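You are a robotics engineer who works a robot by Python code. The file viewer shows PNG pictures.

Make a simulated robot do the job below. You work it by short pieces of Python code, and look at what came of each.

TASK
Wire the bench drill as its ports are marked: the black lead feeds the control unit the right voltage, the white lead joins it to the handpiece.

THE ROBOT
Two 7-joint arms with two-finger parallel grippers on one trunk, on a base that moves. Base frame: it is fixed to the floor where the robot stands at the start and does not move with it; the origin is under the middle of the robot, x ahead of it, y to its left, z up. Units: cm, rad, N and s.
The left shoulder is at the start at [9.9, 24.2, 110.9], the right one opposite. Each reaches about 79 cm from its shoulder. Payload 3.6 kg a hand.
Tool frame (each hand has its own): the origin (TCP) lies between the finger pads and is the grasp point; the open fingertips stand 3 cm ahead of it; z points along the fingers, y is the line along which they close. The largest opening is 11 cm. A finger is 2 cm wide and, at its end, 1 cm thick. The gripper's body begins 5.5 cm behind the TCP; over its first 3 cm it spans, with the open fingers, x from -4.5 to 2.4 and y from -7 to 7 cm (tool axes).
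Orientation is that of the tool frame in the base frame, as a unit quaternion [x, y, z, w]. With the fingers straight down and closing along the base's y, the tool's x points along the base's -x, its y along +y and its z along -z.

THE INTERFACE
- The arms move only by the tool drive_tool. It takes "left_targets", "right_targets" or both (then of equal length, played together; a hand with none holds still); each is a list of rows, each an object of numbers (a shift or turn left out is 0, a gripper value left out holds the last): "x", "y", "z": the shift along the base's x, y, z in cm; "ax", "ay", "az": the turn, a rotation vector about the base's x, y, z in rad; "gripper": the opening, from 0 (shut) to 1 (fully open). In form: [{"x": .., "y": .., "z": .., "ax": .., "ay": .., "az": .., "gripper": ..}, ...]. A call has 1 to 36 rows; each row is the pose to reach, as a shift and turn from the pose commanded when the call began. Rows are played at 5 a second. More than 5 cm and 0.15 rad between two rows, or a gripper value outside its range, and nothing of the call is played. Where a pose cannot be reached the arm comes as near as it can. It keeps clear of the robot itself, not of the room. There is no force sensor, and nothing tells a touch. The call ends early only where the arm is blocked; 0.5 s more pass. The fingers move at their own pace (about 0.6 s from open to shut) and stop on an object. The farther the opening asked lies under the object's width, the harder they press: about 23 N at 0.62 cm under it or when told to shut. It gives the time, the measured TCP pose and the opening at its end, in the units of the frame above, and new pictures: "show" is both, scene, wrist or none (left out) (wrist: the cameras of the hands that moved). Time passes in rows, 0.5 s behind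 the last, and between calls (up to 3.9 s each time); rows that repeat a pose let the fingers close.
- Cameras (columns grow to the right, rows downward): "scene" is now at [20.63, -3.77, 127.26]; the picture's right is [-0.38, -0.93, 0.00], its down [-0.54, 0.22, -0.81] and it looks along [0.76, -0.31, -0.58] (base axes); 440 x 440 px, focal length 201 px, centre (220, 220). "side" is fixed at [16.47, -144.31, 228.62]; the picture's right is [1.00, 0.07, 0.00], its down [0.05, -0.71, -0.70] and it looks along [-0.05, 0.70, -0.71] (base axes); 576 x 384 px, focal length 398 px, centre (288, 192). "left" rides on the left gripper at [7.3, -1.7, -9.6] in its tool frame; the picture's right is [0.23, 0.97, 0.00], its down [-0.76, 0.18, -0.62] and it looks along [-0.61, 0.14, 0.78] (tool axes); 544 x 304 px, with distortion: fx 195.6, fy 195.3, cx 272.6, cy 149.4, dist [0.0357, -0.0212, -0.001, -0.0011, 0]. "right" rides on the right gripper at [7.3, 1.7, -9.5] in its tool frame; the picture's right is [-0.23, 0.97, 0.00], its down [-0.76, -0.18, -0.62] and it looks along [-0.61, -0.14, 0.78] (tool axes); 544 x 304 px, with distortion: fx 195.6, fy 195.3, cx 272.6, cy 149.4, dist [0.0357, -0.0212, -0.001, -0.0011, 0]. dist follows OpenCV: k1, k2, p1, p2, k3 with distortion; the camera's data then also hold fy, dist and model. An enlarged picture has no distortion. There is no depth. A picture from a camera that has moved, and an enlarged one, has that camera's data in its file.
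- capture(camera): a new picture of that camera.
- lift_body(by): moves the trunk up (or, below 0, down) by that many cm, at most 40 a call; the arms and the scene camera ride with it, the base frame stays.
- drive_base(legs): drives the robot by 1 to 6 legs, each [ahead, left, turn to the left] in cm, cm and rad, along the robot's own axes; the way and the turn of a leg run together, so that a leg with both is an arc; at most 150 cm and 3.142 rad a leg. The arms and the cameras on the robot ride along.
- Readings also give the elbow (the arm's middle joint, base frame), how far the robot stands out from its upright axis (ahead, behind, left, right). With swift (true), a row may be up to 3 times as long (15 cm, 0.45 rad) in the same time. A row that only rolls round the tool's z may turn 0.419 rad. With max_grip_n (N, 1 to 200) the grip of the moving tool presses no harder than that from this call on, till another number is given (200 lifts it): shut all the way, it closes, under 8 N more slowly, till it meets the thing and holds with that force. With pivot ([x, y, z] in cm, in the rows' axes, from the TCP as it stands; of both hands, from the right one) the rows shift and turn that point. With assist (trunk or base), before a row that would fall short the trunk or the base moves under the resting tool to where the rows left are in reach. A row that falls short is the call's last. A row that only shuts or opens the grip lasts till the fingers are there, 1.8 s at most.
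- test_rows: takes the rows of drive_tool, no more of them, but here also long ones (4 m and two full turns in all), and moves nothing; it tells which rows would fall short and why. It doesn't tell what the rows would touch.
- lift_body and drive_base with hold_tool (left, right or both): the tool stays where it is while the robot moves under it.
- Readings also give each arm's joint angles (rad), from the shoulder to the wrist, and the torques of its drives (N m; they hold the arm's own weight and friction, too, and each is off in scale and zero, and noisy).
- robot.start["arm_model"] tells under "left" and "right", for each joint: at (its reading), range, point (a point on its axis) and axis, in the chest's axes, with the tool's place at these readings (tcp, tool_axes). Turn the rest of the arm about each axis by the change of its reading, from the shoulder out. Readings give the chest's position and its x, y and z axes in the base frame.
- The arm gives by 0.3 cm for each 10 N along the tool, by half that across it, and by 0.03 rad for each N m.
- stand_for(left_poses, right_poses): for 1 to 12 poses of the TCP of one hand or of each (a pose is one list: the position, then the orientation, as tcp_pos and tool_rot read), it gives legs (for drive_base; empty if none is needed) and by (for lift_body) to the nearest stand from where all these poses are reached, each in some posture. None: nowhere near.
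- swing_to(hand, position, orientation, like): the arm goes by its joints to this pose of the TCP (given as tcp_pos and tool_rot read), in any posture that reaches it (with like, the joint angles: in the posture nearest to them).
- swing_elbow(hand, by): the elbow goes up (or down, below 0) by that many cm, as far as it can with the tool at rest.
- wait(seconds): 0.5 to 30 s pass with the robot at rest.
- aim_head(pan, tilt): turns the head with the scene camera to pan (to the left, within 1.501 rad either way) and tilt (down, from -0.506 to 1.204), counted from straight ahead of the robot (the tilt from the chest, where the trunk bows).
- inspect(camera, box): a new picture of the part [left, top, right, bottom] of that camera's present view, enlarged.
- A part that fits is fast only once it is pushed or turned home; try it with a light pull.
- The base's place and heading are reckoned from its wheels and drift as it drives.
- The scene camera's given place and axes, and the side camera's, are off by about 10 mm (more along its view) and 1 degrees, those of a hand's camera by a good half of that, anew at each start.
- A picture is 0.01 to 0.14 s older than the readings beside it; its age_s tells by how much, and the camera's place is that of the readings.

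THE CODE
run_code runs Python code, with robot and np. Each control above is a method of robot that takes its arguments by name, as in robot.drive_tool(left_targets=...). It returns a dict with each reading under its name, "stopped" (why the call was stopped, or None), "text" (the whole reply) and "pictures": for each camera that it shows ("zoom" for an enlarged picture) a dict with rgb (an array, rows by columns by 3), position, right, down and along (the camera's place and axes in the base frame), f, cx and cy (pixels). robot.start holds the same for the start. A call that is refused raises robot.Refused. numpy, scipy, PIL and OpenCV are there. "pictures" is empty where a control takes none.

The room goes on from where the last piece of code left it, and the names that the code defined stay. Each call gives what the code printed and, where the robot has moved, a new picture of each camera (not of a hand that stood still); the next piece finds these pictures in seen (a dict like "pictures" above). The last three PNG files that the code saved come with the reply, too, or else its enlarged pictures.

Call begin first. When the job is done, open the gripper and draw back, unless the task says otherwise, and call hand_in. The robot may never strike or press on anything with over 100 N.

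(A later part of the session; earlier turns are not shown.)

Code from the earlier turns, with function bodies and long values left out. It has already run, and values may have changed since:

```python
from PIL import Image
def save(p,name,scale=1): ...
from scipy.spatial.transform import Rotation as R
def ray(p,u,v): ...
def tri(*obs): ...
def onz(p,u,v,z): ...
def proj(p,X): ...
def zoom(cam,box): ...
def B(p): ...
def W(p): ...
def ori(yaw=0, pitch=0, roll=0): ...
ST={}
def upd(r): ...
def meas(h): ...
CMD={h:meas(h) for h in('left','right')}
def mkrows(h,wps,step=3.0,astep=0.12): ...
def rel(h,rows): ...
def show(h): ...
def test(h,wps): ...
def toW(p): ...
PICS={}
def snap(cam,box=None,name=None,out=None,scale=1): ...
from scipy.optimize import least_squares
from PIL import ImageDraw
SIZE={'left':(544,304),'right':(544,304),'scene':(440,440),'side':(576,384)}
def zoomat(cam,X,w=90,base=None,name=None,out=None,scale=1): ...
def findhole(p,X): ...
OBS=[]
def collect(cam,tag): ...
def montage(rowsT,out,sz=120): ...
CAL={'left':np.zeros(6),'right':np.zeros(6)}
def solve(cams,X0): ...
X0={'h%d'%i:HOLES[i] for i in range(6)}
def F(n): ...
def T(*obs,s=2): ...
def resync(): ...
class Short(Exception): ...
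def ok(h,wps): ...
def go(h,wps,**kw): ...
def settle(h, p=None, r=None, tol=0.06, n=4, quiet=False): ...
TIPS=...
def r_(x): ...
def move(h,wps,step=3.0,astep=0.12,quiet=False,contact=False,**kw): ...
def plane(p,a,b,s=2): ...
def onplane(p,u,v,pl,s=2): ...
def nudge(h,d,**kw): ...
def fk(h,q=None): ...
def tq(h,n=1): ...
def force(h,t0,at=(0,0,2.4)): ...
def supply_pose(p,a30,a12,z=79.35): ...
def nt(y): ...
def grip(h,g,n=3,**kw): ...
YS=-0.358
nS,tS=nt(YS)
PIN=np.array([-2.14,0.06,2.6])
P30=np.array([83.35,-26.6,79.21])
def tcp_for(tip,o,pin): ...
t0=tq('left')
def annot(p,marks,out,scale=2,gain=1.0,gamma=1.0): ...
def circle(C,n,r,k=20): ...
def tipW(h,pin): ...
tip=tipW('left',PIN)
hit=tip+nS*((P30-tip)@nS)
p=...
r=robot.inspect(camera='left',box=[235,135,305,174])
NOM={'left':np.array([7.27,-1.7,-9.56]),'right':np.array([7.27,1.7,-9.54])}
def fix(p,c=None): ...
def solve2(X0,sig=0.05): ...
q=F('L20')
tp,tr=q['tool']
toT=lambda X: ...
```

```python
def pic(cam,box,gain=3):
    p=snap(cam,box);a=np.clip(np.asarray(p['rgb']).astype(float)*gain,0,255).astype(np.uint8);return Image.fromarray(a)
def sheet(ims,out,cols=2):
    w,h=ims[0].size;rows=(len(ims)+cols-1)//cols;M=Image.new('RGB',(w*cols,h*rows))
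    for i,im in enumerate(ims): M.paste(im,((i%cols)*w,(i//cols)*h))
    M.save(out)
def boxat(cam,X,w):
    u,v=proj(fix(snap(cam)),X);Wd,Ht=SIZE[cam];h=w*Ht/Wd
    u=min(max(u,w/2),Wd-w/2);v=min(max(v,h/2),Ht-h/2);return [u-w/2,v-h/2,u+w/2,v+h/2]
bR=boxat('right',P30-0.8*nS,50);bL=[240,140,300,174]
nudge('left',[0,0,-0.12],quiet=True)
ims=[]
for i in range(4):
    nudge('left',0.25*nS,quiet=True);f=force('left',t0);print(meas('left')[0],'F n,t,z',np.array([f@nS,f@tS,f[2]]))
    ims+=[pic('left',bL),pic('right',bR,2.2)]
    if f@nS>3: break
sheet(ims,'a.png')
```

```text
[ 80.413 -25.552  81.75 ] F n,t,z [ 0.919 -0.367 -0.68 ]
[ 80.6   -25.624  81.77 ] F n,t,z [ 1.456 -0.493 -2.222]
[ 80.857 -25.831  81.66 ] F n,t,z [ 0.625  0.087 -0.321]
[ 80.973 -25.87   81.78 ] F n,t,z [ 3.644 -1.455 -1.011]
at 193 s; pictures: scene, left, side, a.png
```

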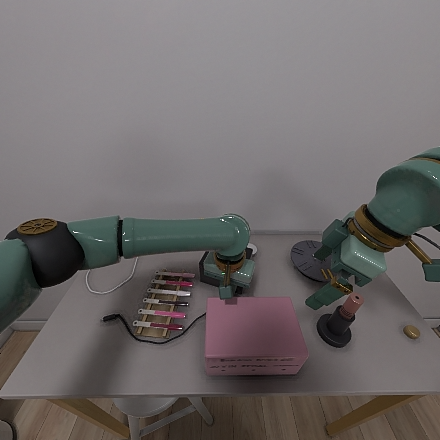

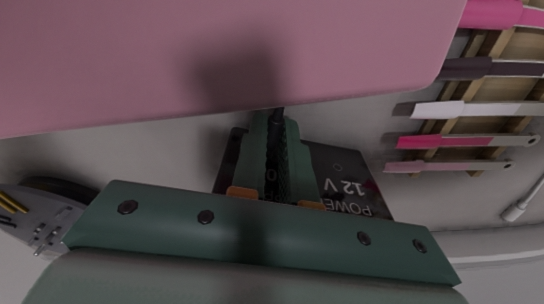

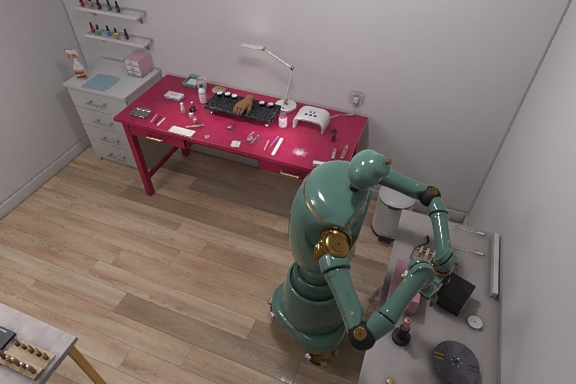

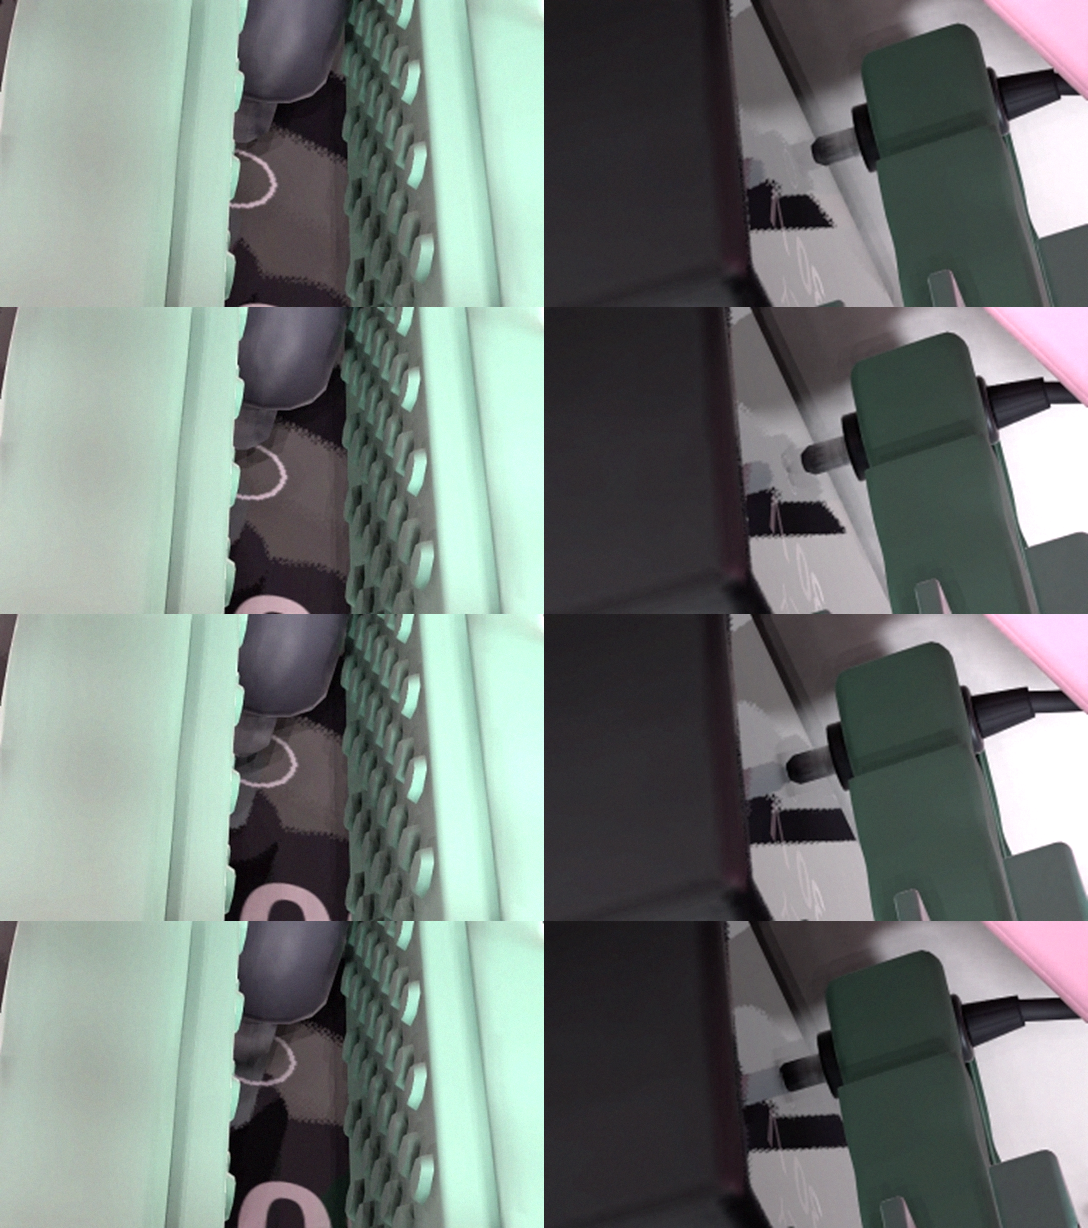

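```python
ims=[]
def stepin(h,d,t0,nn,tt):
    nudge(h,d,quiet=True,contact=True);f=force(h,t0);print(meas(h)[0],'F n,t,z',np.array([f@nn,f@tt,f[2]]),'open',ST[h+'_opening']);return f
for d in[0.15*tS-0.08*nS,0.15*nS,0.2*nS]:
    f=stepin('left',d,t0,nS,tS)
    ims+=[pic('left',bL),pic('right',bR,2.2)]
    if f@nS>6: break
sheet(ims,'a.png')
```

```text
[ 80.957 -25.635  81.66 ] F n,t,z [-0.563  1.021  1.15 ] open 1.14
[ 80.997 -25.738  81.76 ] F n,t,z [2.196 1.469 0.894] open 1.12
[ 81.245 -25.802  81.84 ] F n,t,z [ 5.877  0.67  -0.198] open 1.12
at 194 s; pictures: scene, side, a.png
```

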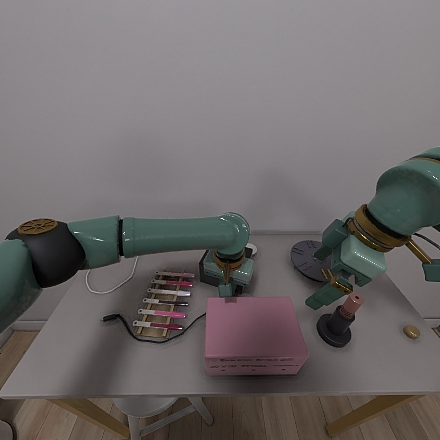

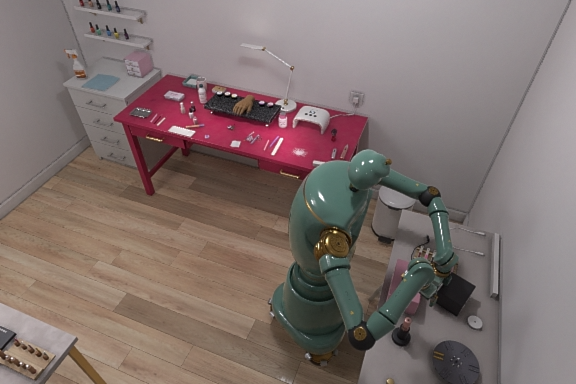

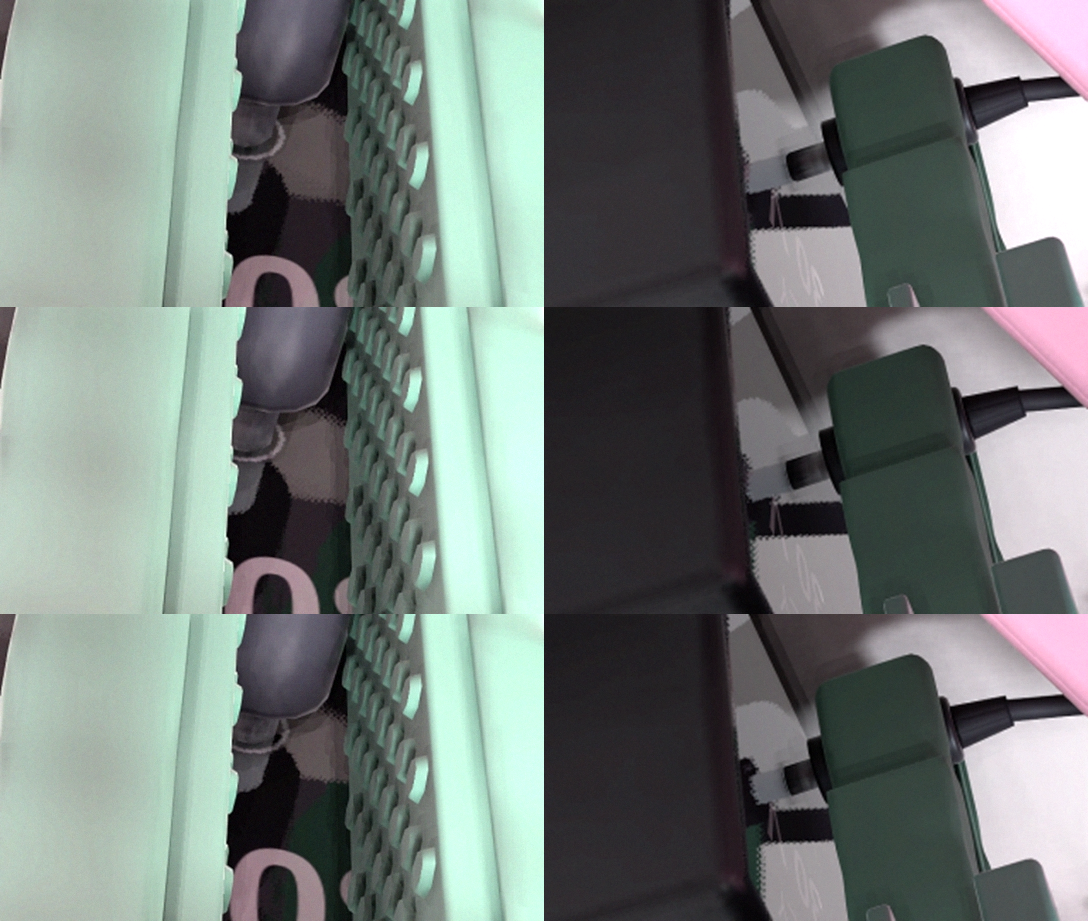

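```python
ims=[]
for d in[0.17*nS,0.17*nS,0.17*nS]:
    f=stepin('left',d,t0,nS,tS)
    ims+=[pic('left',bL),pic('right',bR,2.2)]
    if f@nS>12: break
sheet(ims,'a.png')
```

```text
[ 81.348 -25.762  81.74 ] F n,t,z [6.957 0.351 0.841] open 1.12
[ 81.359 -25.874  81.78 ] F n,t,z [ 8.619 -0.329 -0.832] open 1.12
[ 81.577 -26.019  81.65 ] F n,t,z [ 9.845  0.191 -2.365] open 1.12
at 196 s; pictures: scene, side, a.png
```

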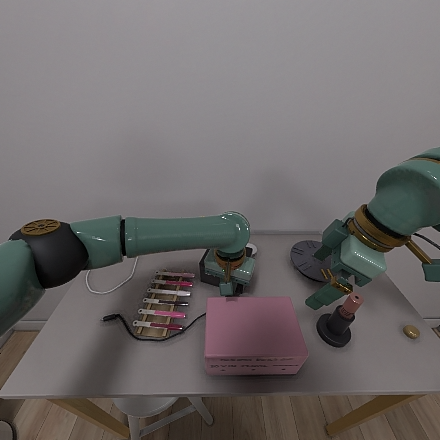

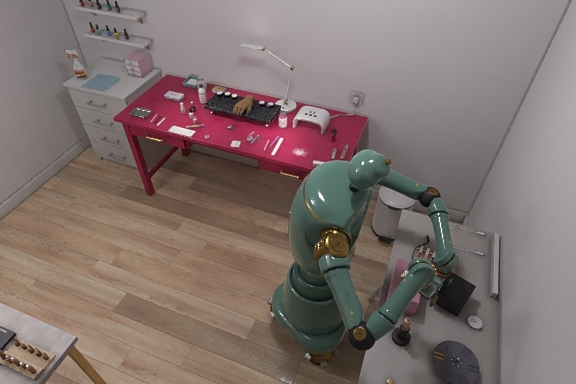

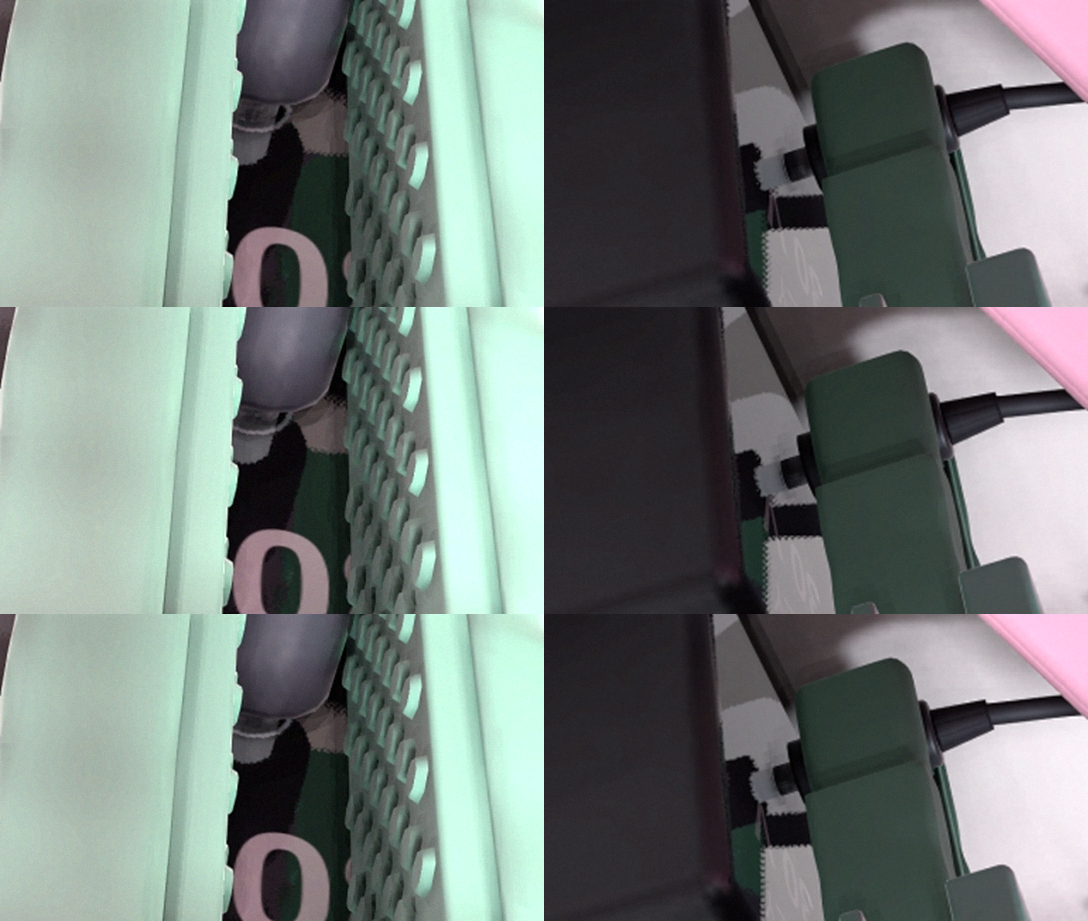

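```python
stepin('left',-0.4*nS,t0,nS,tS)
Cs=np.array([89.5,-25.7,0])
oB=ori(YS-np.pi,0,-0.6);print(oB.apply([0,0,1]),oB.apply([1,0,0]))
tipB=Cs+(5.4+1.0+1.2)*nS-3.5*tS+[0,0,80.0]
pB=tipB-oB.apply([0,0,3]);print(pB)
go('right',[((76,-47,104),ori(-4.8,0.1),0.0)])
go('right',[((84,-48,102),ori(YS-np.pi,0,-0.2))],astep=0.15)
print(ok('right',[(pB+[0,-6,10],oB),(pB+[0,0,6],oB),(pB,oB)]))
go('right',[(pB+[0,-6,10],oB)]);upd(robot.wait(seconds=0.5));show('left');print(force('left',t0))
snap('scene',[170,170,370,370],out='a.png',scale=2)
snap('side',[390,230,500,340],out='b.png',scale=2)
```

```text
[ 81.562 -26.002  81.64 ] F n,t,z [-0.357  1.759  0.009] open 1.12
[ 0.198  0.529 -0.825] [ 0.937 -0.35  -0.   ]
[ 94.798 -33.228  82.476]
right W [ 76.107 -47.341 103.93 ] err [ 0.107 -0.341 -0.07 ] rot err [0.002 0.006 0.   ] open 0.0 elbow [ 59.42 -69.86 111.73] q [1.765, 0.97, -1.14, 1.936, -2.274, 2.379, 1.773]
right W [ 83.875 -48.229 101.7  ] err [-0.125 -0.229 -0.3  ] rot err [-0.002  0.002  0.002] open 0.0 elbow [ 60.096 -68.302 112.28 ] q [1.826, 0.913, -1.316, 1.656, -2.133, 2.059, 0.436]
True
right W [ 94.82  -39.504  92.25 ] err [ 0.022 -0.277 -0.226] rot err [-0.003  0.003 -0.004] open 0.0 elbow [ 65.019 -61.611 103.92 ] q [1.478, 0.616, -1.098, 1.234, -1.979, 1.525, 0.424]
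left W [ 81.551 -25.891  81.69 ] err [-0.132  0.042 -0.284] rot err [-0.003  0.002 -0.002] open 1.12 elbow [ 69.833   0.821 106.04 ] q [1.649, 0.028, -1.712, 1.29, 1.922, -1.627, 1.398]
[-0.504  2.767  0.698]
at 203 s; pictures: scene, right, side, a.png, b.png
```

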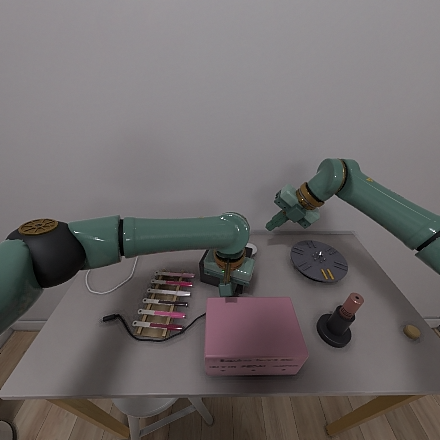

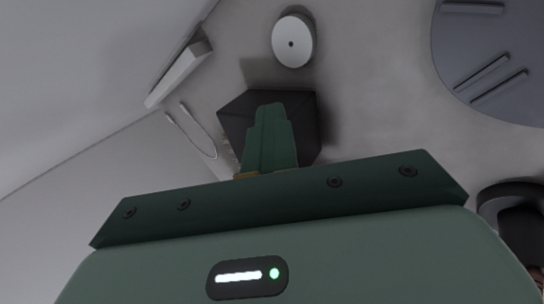

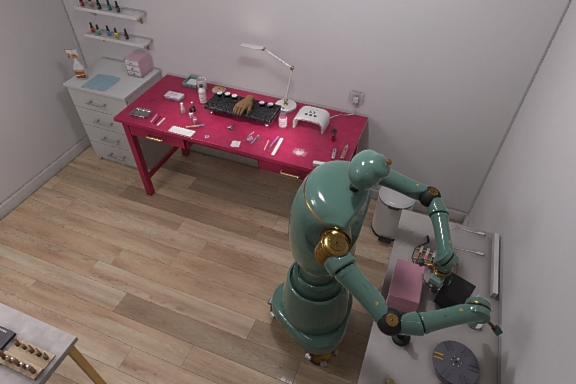

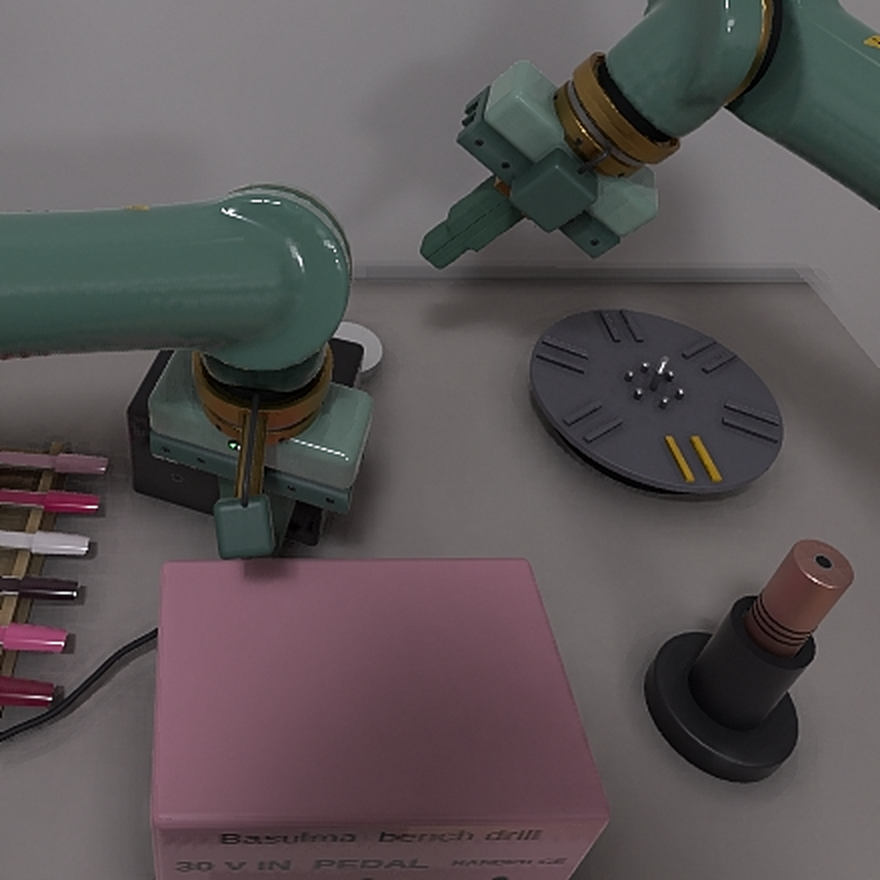

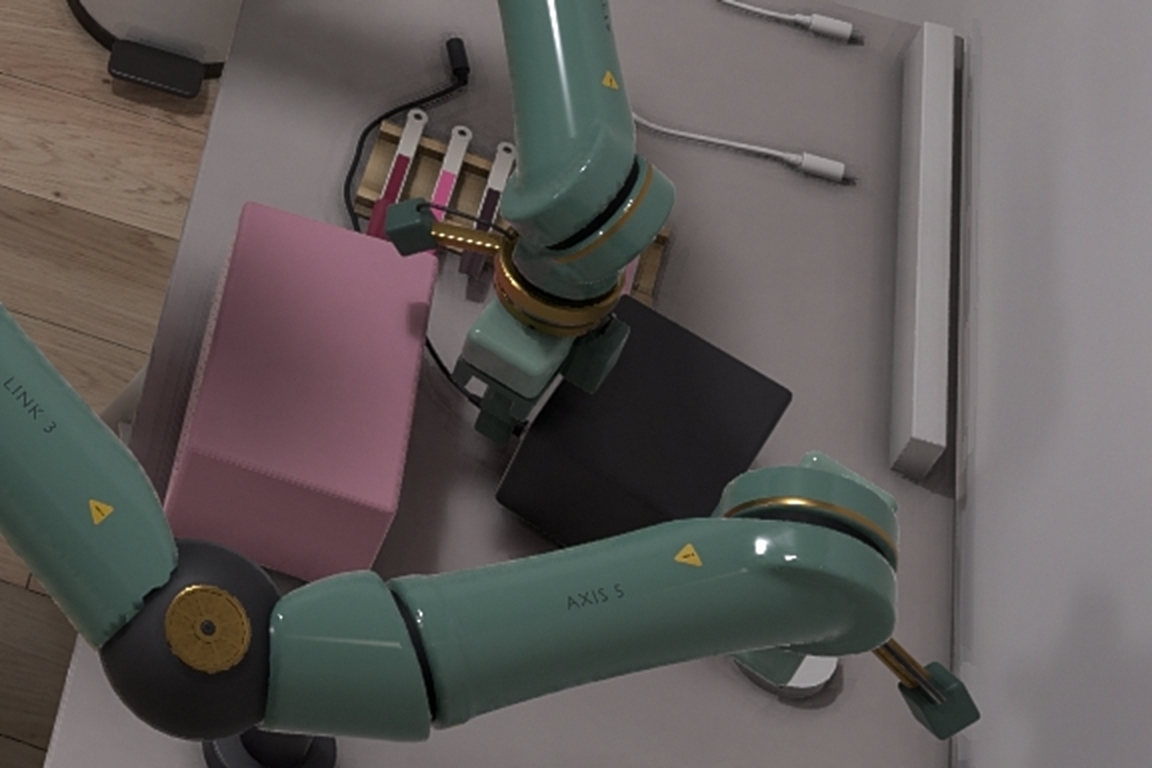

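```python
r=upd(robot.swing_elbow(hand='right',by=10));show('right')
offr=CMD['right'][0]-meas('right')[0]
go('right',[(pB+[0,0,5],oB)],step=1.5)
print(fk('right')[1][3:6])
go('right',[(pB+[0,0,0.2],oB)],step=1.5);upd(robot.wait(seconds=0.5));t0r=tq('right')
print(fk('right')[1][3:6])
snap('scene',[170,170,370,370],out='a.png',scale=2)
snap('right',name='R7',out='b.png',scale=2)
```

```text
right W [ 94.799 -39.469  92.23 ] err [ 0.001 -0.241 -0.246] rot err [-0.004  0.     0.004] open 0.0 elbow [ 65.746 -61.933 113.79 ] q [1.941, 0.639, -1.937, 1.239, -1.199, 1.058, 0.429]
right W [ 94.711 -33.48   87.21 ] err [-0.087 -0.252 -0.266] rot err [-0.002  0.002  0.004] open 0.0 elbow [ 67.814 -58.341 111.07 ] q [1.84, 0.51, -1.934, 1.21, -1.229, 0.916, 0.559]
[array([ 67.708, -58.388, 111.067]), array([ 76.488, -55.062, 108.763]), array([ 91.099, -43.404, 102.918])]
right W [ 94.928 -33.511  82.4  ] err [ 0.13  -0.284 -0.276] rot err [-0.002  0.002  0.004] open 0.0 elbow [ 67.971 -57.547 108.18 ] q [1.735, 0.482, -1.922, 1.143, -1.223, 0.857, 0.515]
[array([ 67.926, -57.56 , 108.073]), array([ 76.608, -54.542, 105.078]), array([ 91.109, -43.398,  98.071])]
at 208 s; pictures: scene, right, side, a.png, b.png
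```

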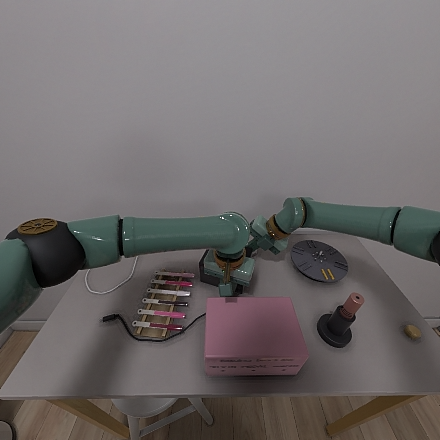

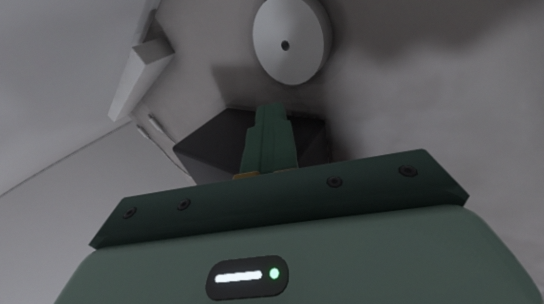

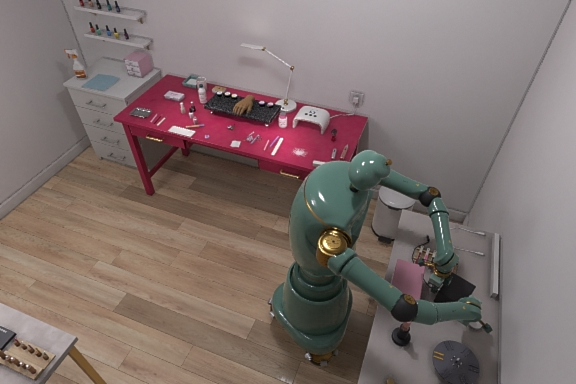

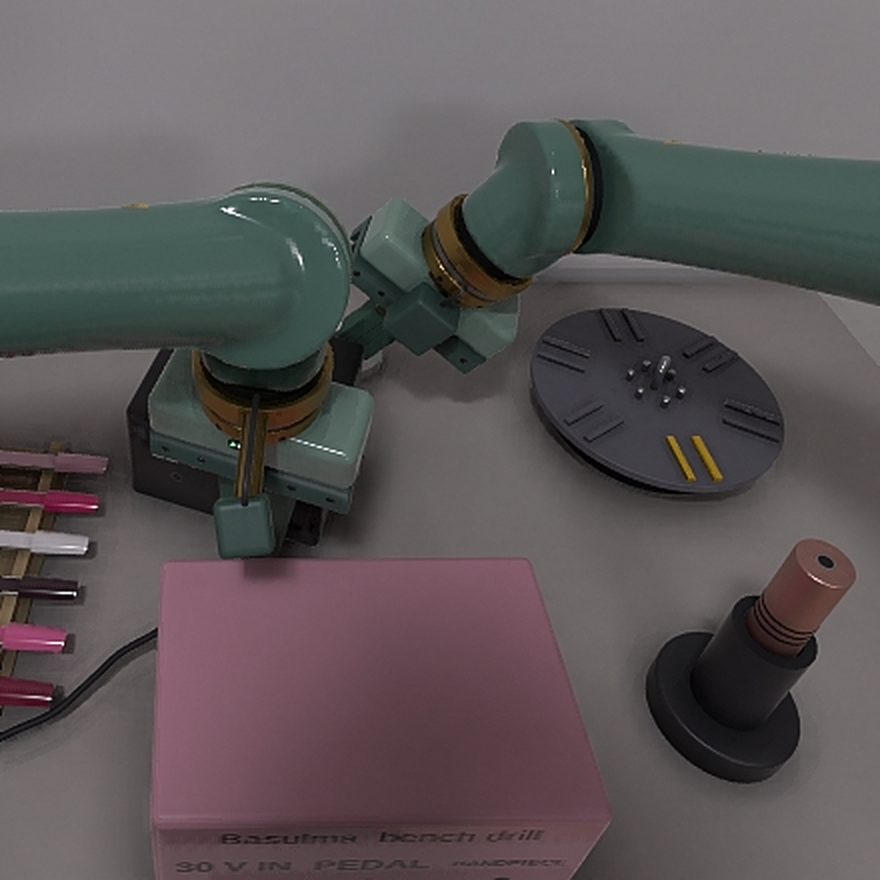

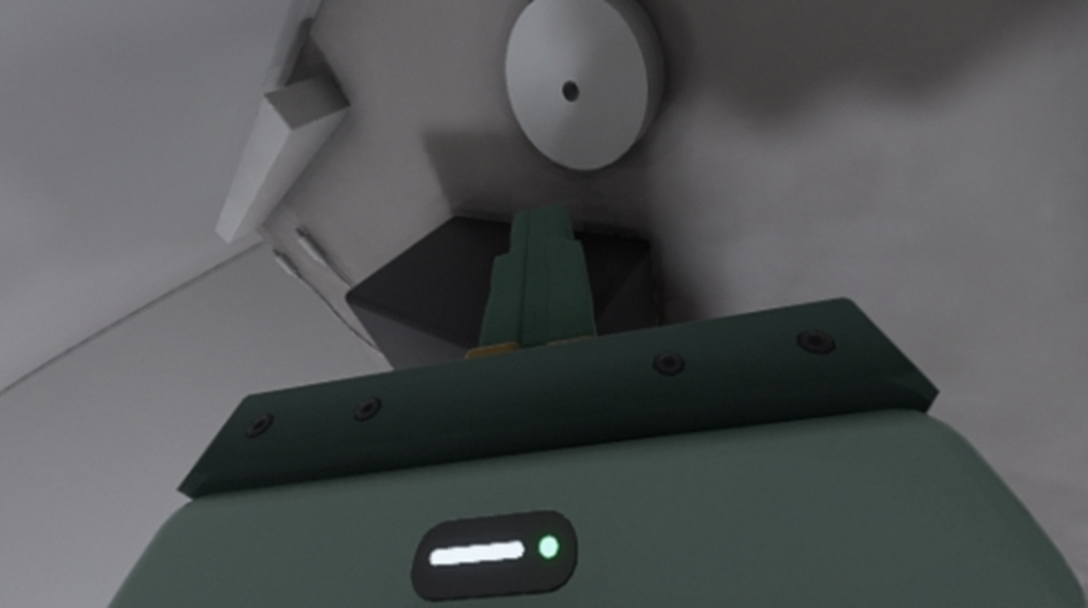

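```python
move('right',[(CMD['right'][0]+0.4*tS,ori(YS-np.pi,0.06,-0.6))]);upd(robot.wait(seconds=0.5));t0r=tq('right')
for i in range(8):
    f=stepin('right',-0.22*nS,t0r,nS,tS)
    if f@nS<-4: break
print('left',force('left',t0))
ims=[pic('left',bL)]
for d in[0.4*nS,0.15*nS,0.15*nS]:
    f=stepin('left',d,t0,nS,tS);print('   right',force('right',t0r)@nS)
    ims+=[pic('left',bL)]
    if f@nS>17: break
sheet(ims,'a.png')
```

```text
right W [ 94.931 -33.125  82.27 ] err [-0.007 -0.272 -0.406] rot err [-0.001  0.001  0.001] open 0.0 elbow [ 68.378 -56.358 107.58 ] q [1.714, 0.449, -1.892, 1.059, -1.18, 0.955, 0.407]
[ 94.886 -33.003  82.47 ] F n,t,z [ 0.248  0.144 -0.413] open 0.0
[ 94.563 -32.857  82.41 ] F n,t,z [ 0.186  0.023 -0.148] open 0.0
[ 94.555 -32.973  82.59 ] F n,t,z [ 0.096  0.327 -0.324] open 0.0
[ 94.229 -32.745  82.49 ] F n,t,z [ 0.293  0.416 -0.5  ] open 0.0
[ 94.152 -32.767  82.45 ] F n,t,z [-2.15   0.618 -0.703] open 0.0
[ 93.968 -32.705  82.61 ] F n,t,z [-9.525  0.605 -0.801] open 0.0
left [ 4.624  0.333 -0.749]
[ 81.694 -25.954  81.74 ] F n,t,z [ 9.116  0.048 -2.475] open 1.12
   right -10.439134943697287
[ 81.877 -25.974  81.73 ] F n,t,z [ 9.362  0.566 -4.63 ] open 1.12
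   right -10.334079762601807
[ 81.95  -25.974  81.75 ] F n,t,z [11.068  2.27  -0.577] open 1.12
   right -10.602211064999755
at 214 s; pictures: scene, right, left, side, a.png
```

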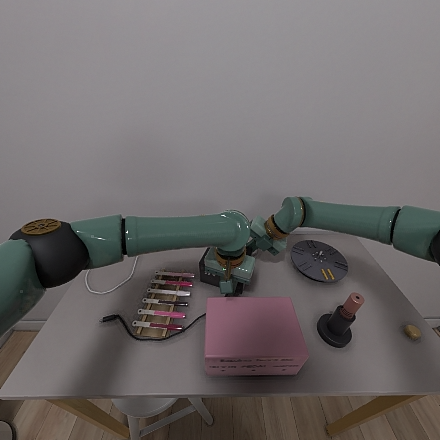

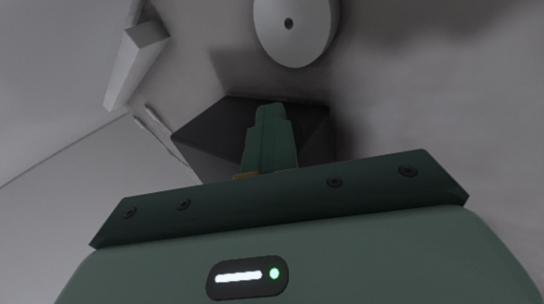

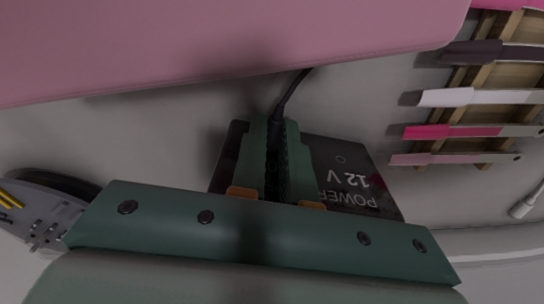

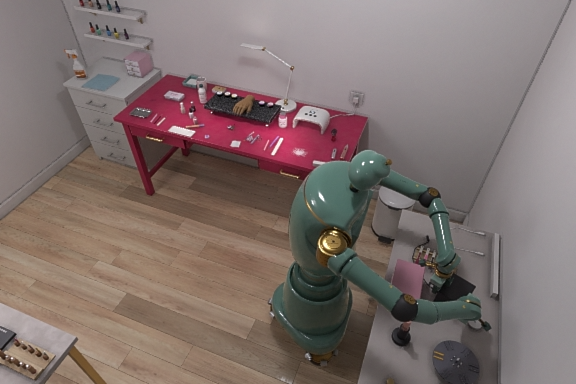

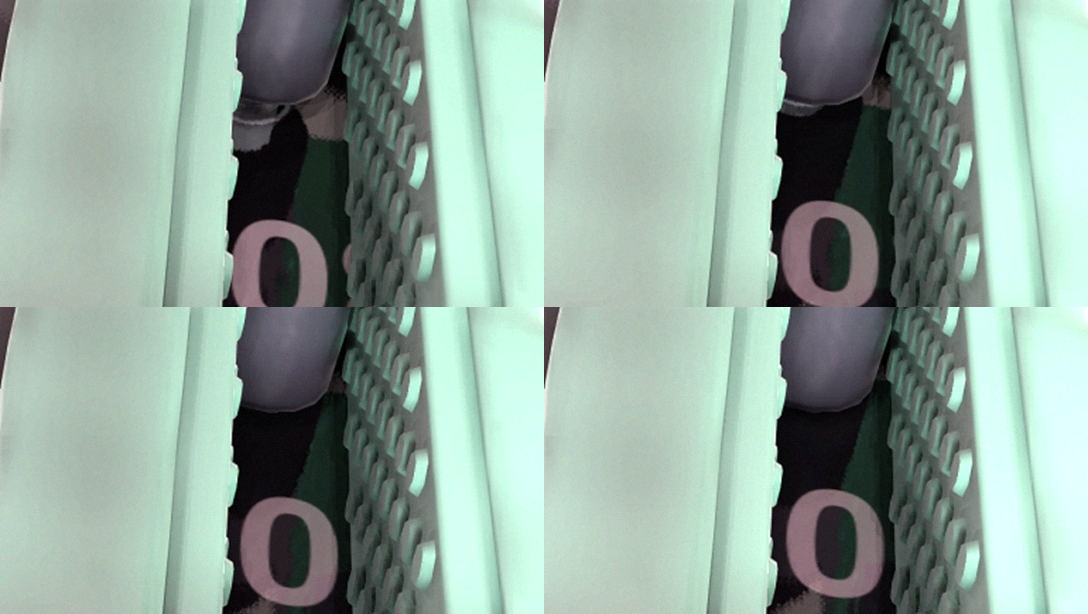

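```python
ims=[]
for i in range(4):
    f=stepin('left',0.15*nS,t0,nS,tS);print('   right',force('right',t0r)@nS)
    ims+=[pic('left',bL)]
    if f@nS>18: break
sheet(ims,'a.png')
```

```text
[ 81.95  -25.974  81.75 ] F n,t,z [13.63   1.257 -3.785] open 1.12
   right -11.12119168264232
[ 81.972 -25.978  81.76 ] F n,t,z [18.613  2.838 -2.907] open 1.12
   right -11.987203492577935
at 215 s; pictures: scene, side, a.png
```

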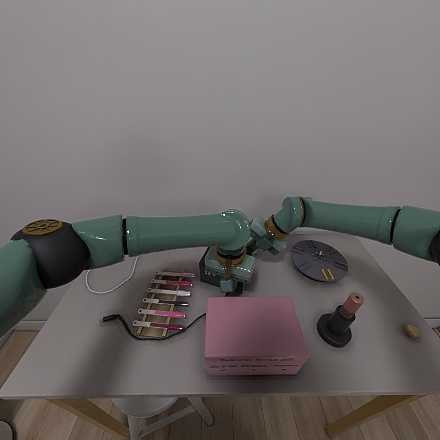

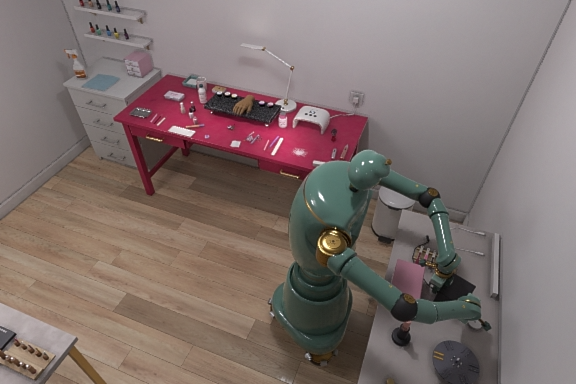

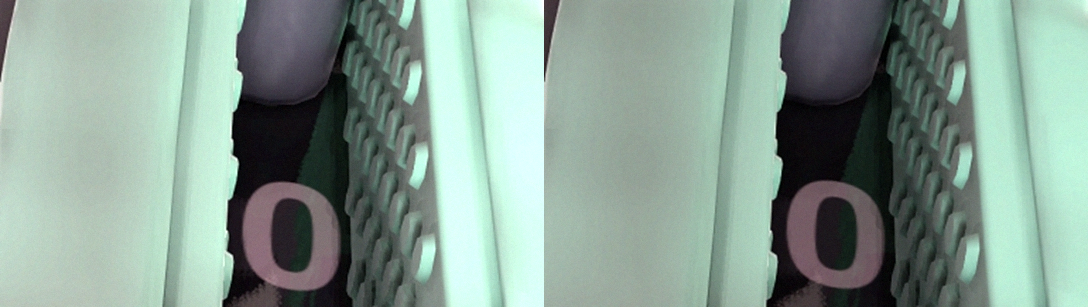

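```python
stepin('left',-0.3*nS,t0,nS,tS)
stepin('right',0.35*nS,t0r,nS,tS)
ims=[]
for i in range(4):
    f=stepin('left',-0.15*nS,t0,nS,tS)
    ims+=[pic('left',bL)]
    if f@nS<-3.5: break
sheet(ims,'a.png')
```

```text
[ 81.95  -25.974  81.75 ] F n,t,z [10.95   2.443 -3.546] open 1.12
[ 94.162 -32.909  82.58 ] F n,t,z [-2.66   1.157 -0.728] open 0.0
[ 81.935 -25.958  81.74 ] F n,t,z [ 5.03   4.687 -2.312] open 1.12
[ 81.935 -25.958  81.74 ] F n,t,z [ 2.261  4.489 -1.416] open 1.12
[ 81.913 -25.954  81.73 ] F n,t,z [-2.316  3.589 -1.061] open 1.12
[ 81.665 -25.962  81.7  ] F n,t,z [-5.706  2.59  -0.348] open 1.12
at 218 s; pictures: scene, side, a.png
```

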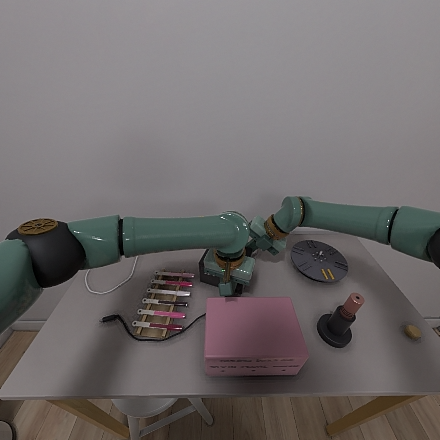

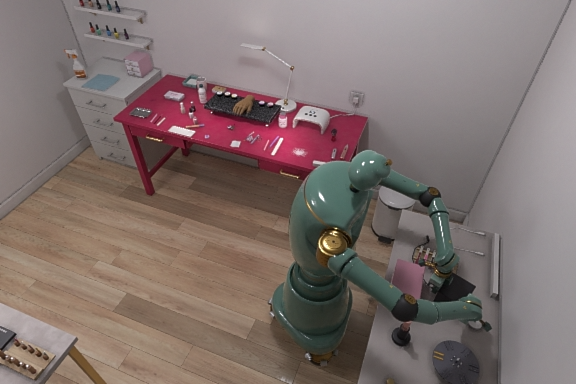

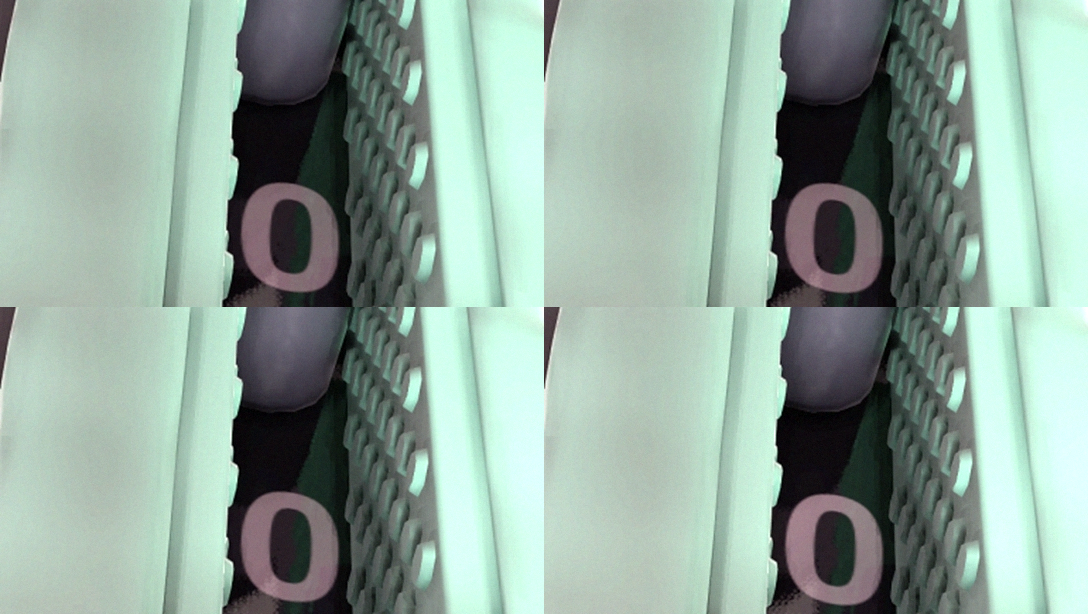

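```python
stepin('left',0.45*nS,t0,nS,tS)
stepin('right',-0.22*nS,t0r,nS,tS)
stepin('left',0.35*nS,t0,nS,tS)
i1=pic('left',bL)
stepin('left',-0.3*nS,t0,nS,tS)
stepin('right',0.8*nS,t0r,nS,tS)
stepin('left',-0.25*nS-0.08*tS,t0,nS,tS)
i2=pic('left',bL)
grip('left',0.27,3)
nudge('left',-0.3*nS)
p=snap('left',[215,100,335,168],name='L21');annot(p,[],'b.png',gain=3)
sheet([i1,i2],'a.png')
```

```text
[ 81.69  -25.976  81.72 ] F n,t,z [ 5.785  1.912 -1.004] open 1.12
[ 93.948 -32.638  82.64 ] F n,t,z [-6.048  0.774 -0.77 ] open 0.0
[ 81.918 -26.046  81.72 ] F n,t,z [17.34  -0.85  -1.751] open 1.12
[ 81.906 -26.039  81.71 ] F n,t,z [12.432 -1.458 -3.524] open 1.12
[ 94.511 -33.038  82.55 ] F n,t,z [-0.304  0.83  -0.349] open 0.0
[ 81.889 -26.054  81.7  ] F n,t,z [ 3.411 -0.332 -3.283] open 1.12
left W [ 81.84  -26.099  81.54 ] err [-0.143  0.031 -0.434] rot err [-0.001  0.002  0.001] open 2.93 elbow [ 69.706   0.212 105.93 ] q [1.649, 0.014, -1.707, 1.262, 1.927, -1.634, 1.388]
left W [ 81.711 -26.085  81.49 ] err [ 0.009 -0.059 -0.484] rot err [-0.001  0.003 -0.002] open 2.93 elbow [ 69.66    0.553 105.75 ] q [1.651, 0.021, -1.709, 1.279, 1.925, -1.634, 1.398]
at 223 s; pictures: scene, right, left, side, b.png, a.png
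```

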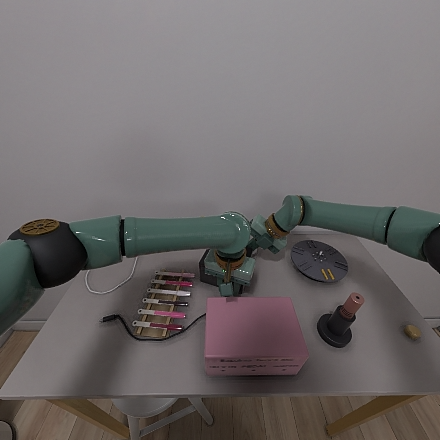

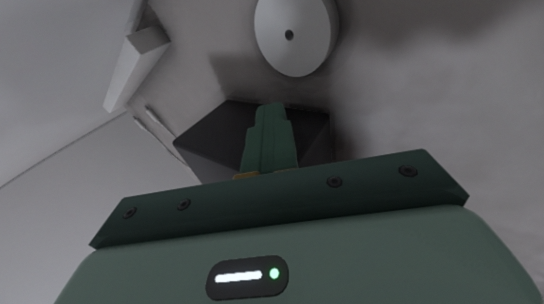

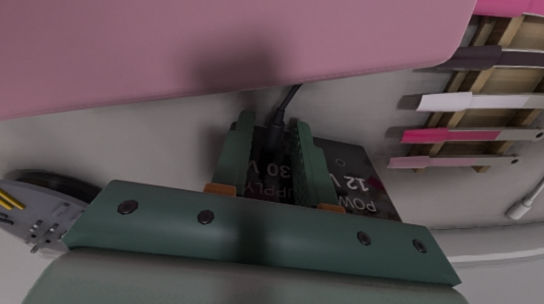

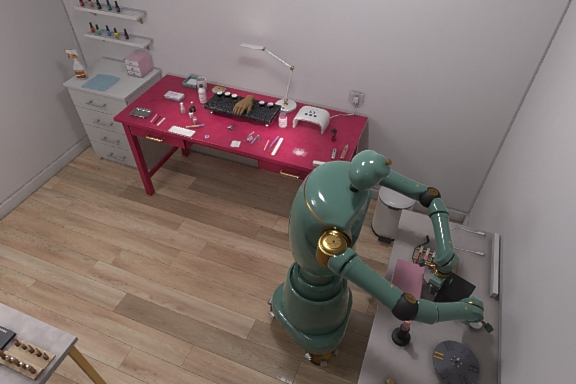

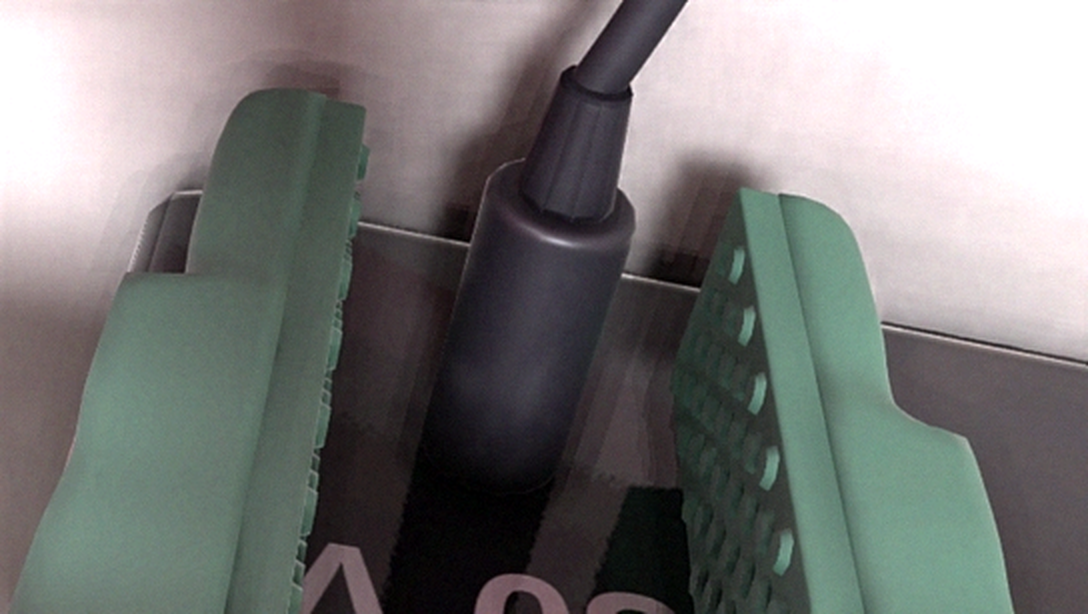

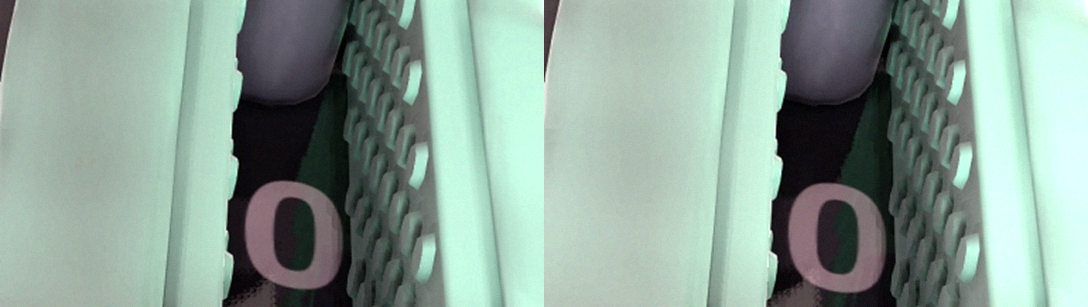

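```python
nudge('left',[0,0,10],step=2)
go('right',[(CMD['right'][0]+[0,0,5],),(CMD['right'][0]+[0,-6,14],)],step=2)
go('right',[((82,-52,108),ori(YS-np.pi,0,0))])
# camera in the plane of the supply's face, looking down
o=ori(YS-np.pi/2,0)
camp=P30+0.0*nS+5*tS+[0,0,21]-0.1*nS
tgt=camp-o.apply(NOM['left']+CAL['left'][3:])
go('left',[(tgt,o,0.8)]);upd(robot.wait(seconds=0.5))
p=zoomat('left',P30-1.2*nS,80,name='L22');annot(p,[],'a.png',gain=2.5)
snap('left',out='b.png',scale=2,name='L22f')
```

```text
left W [ 81.404 -25.996  91.69 ] err [-0.297  0.03  -0.284] rot err [0.001 0.001 0.001] open 2.93 elbow [ 70.026   1.053 112.44 ] q [1.847, 0.045, -1.648, 1.351, 2.157, -1.785, 1.487]
right W [ 94.656 -39.042  96.48 ] err [ 0.083 -0.325 -0.196] rot err [-0.006 -0.002  0.004] open 0.0 elbow [ 65.752 -61.484 115.41 ] q [1.998, 0.616, -1.909, 1.185, -1.187, 1.222, 0.365]
right W [ 82.227 -52.449 107.56 ] err [ 0.227 -0.449 -0.44 ] rot err [ 0.004 -0.002  0.001] open 0.0 elbow [ 57.295 -67.027 125.34 ] q [2.548, 0.822, -2.169, 1.581, -1.7, 1.906, 0.356]
left W [ 83.883 -29.549  90.29 ] err [-0.093  0.082 -0.491] rot err [ 0.003 -0.003 -0.006] open 8.83 elbow [ 69.032  -4.716 107.18 ] q [1.66, -0.147, -1.391, 1.018, 2.039, -2.053, -0.108]
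at 233 s; pictures: scene, right, left, side, a.png, b.png
```

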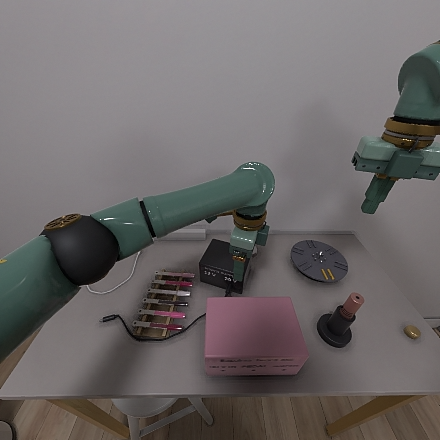

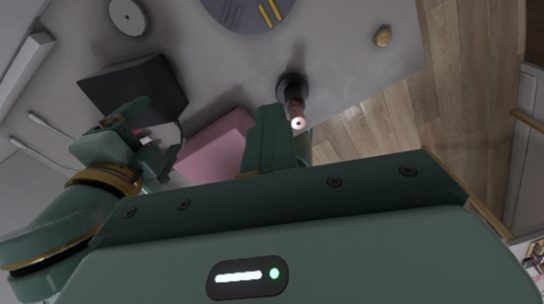

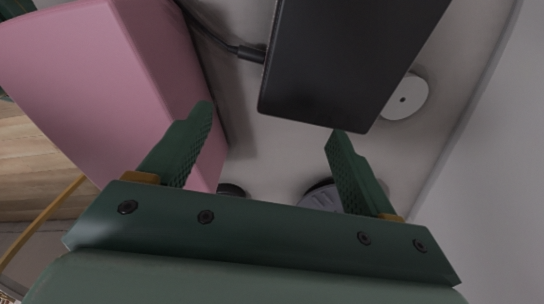

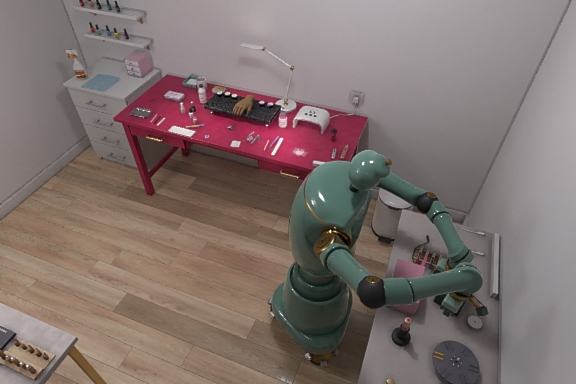

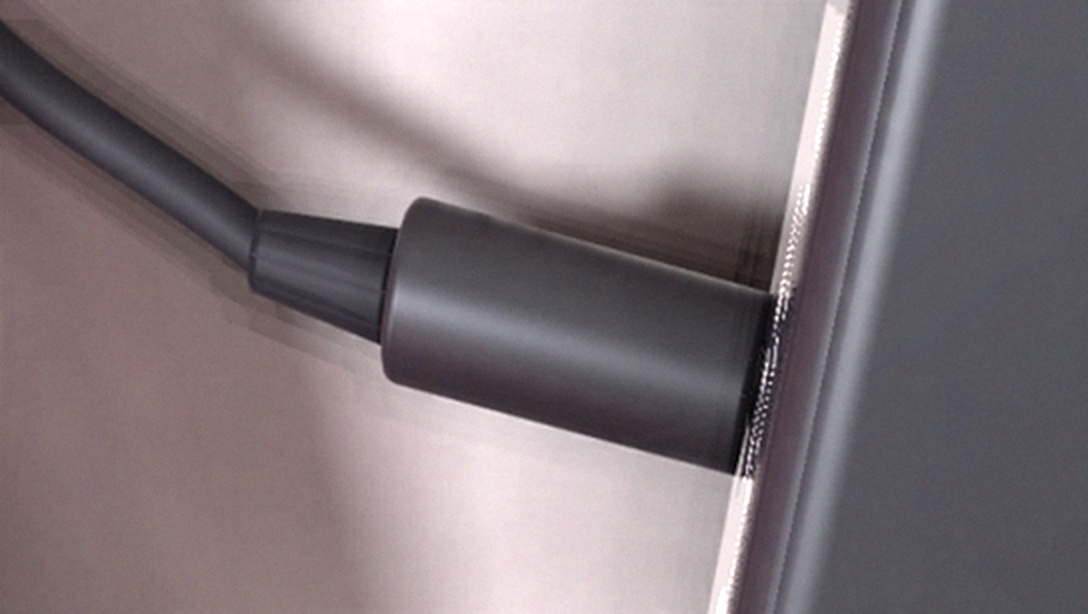

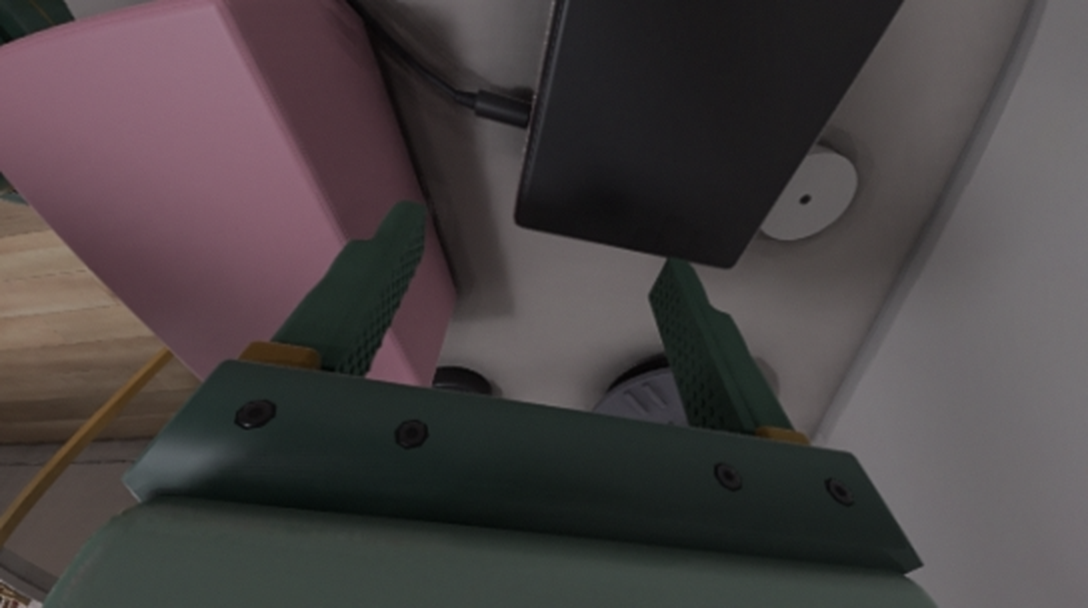

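```python
go('left',[((80,-20,96),ori(-1.2,0)),((74,-5,95),ori(0,0))]);upd(robot.wait(seconds=0.5))
snap('left',out='b.png',scale=2,name='L23')
p=zoomat('left',[76,3,76.5],110,name='L23a',out='a.png',scale=2)
```

```text
left W [73.995 -5.006 94.75 ] err [-0.005 -0.006 -0.25 ] rot err [0.    0.    0.003] open 8.83 elbow [ 62.836  21.607 116.72 ] q [2.063, 0.742, -1.787, 2.056, 2.267, -1.745, 1.819]
at 237 s; pictures: scene, left, side, b.png, a.png
```

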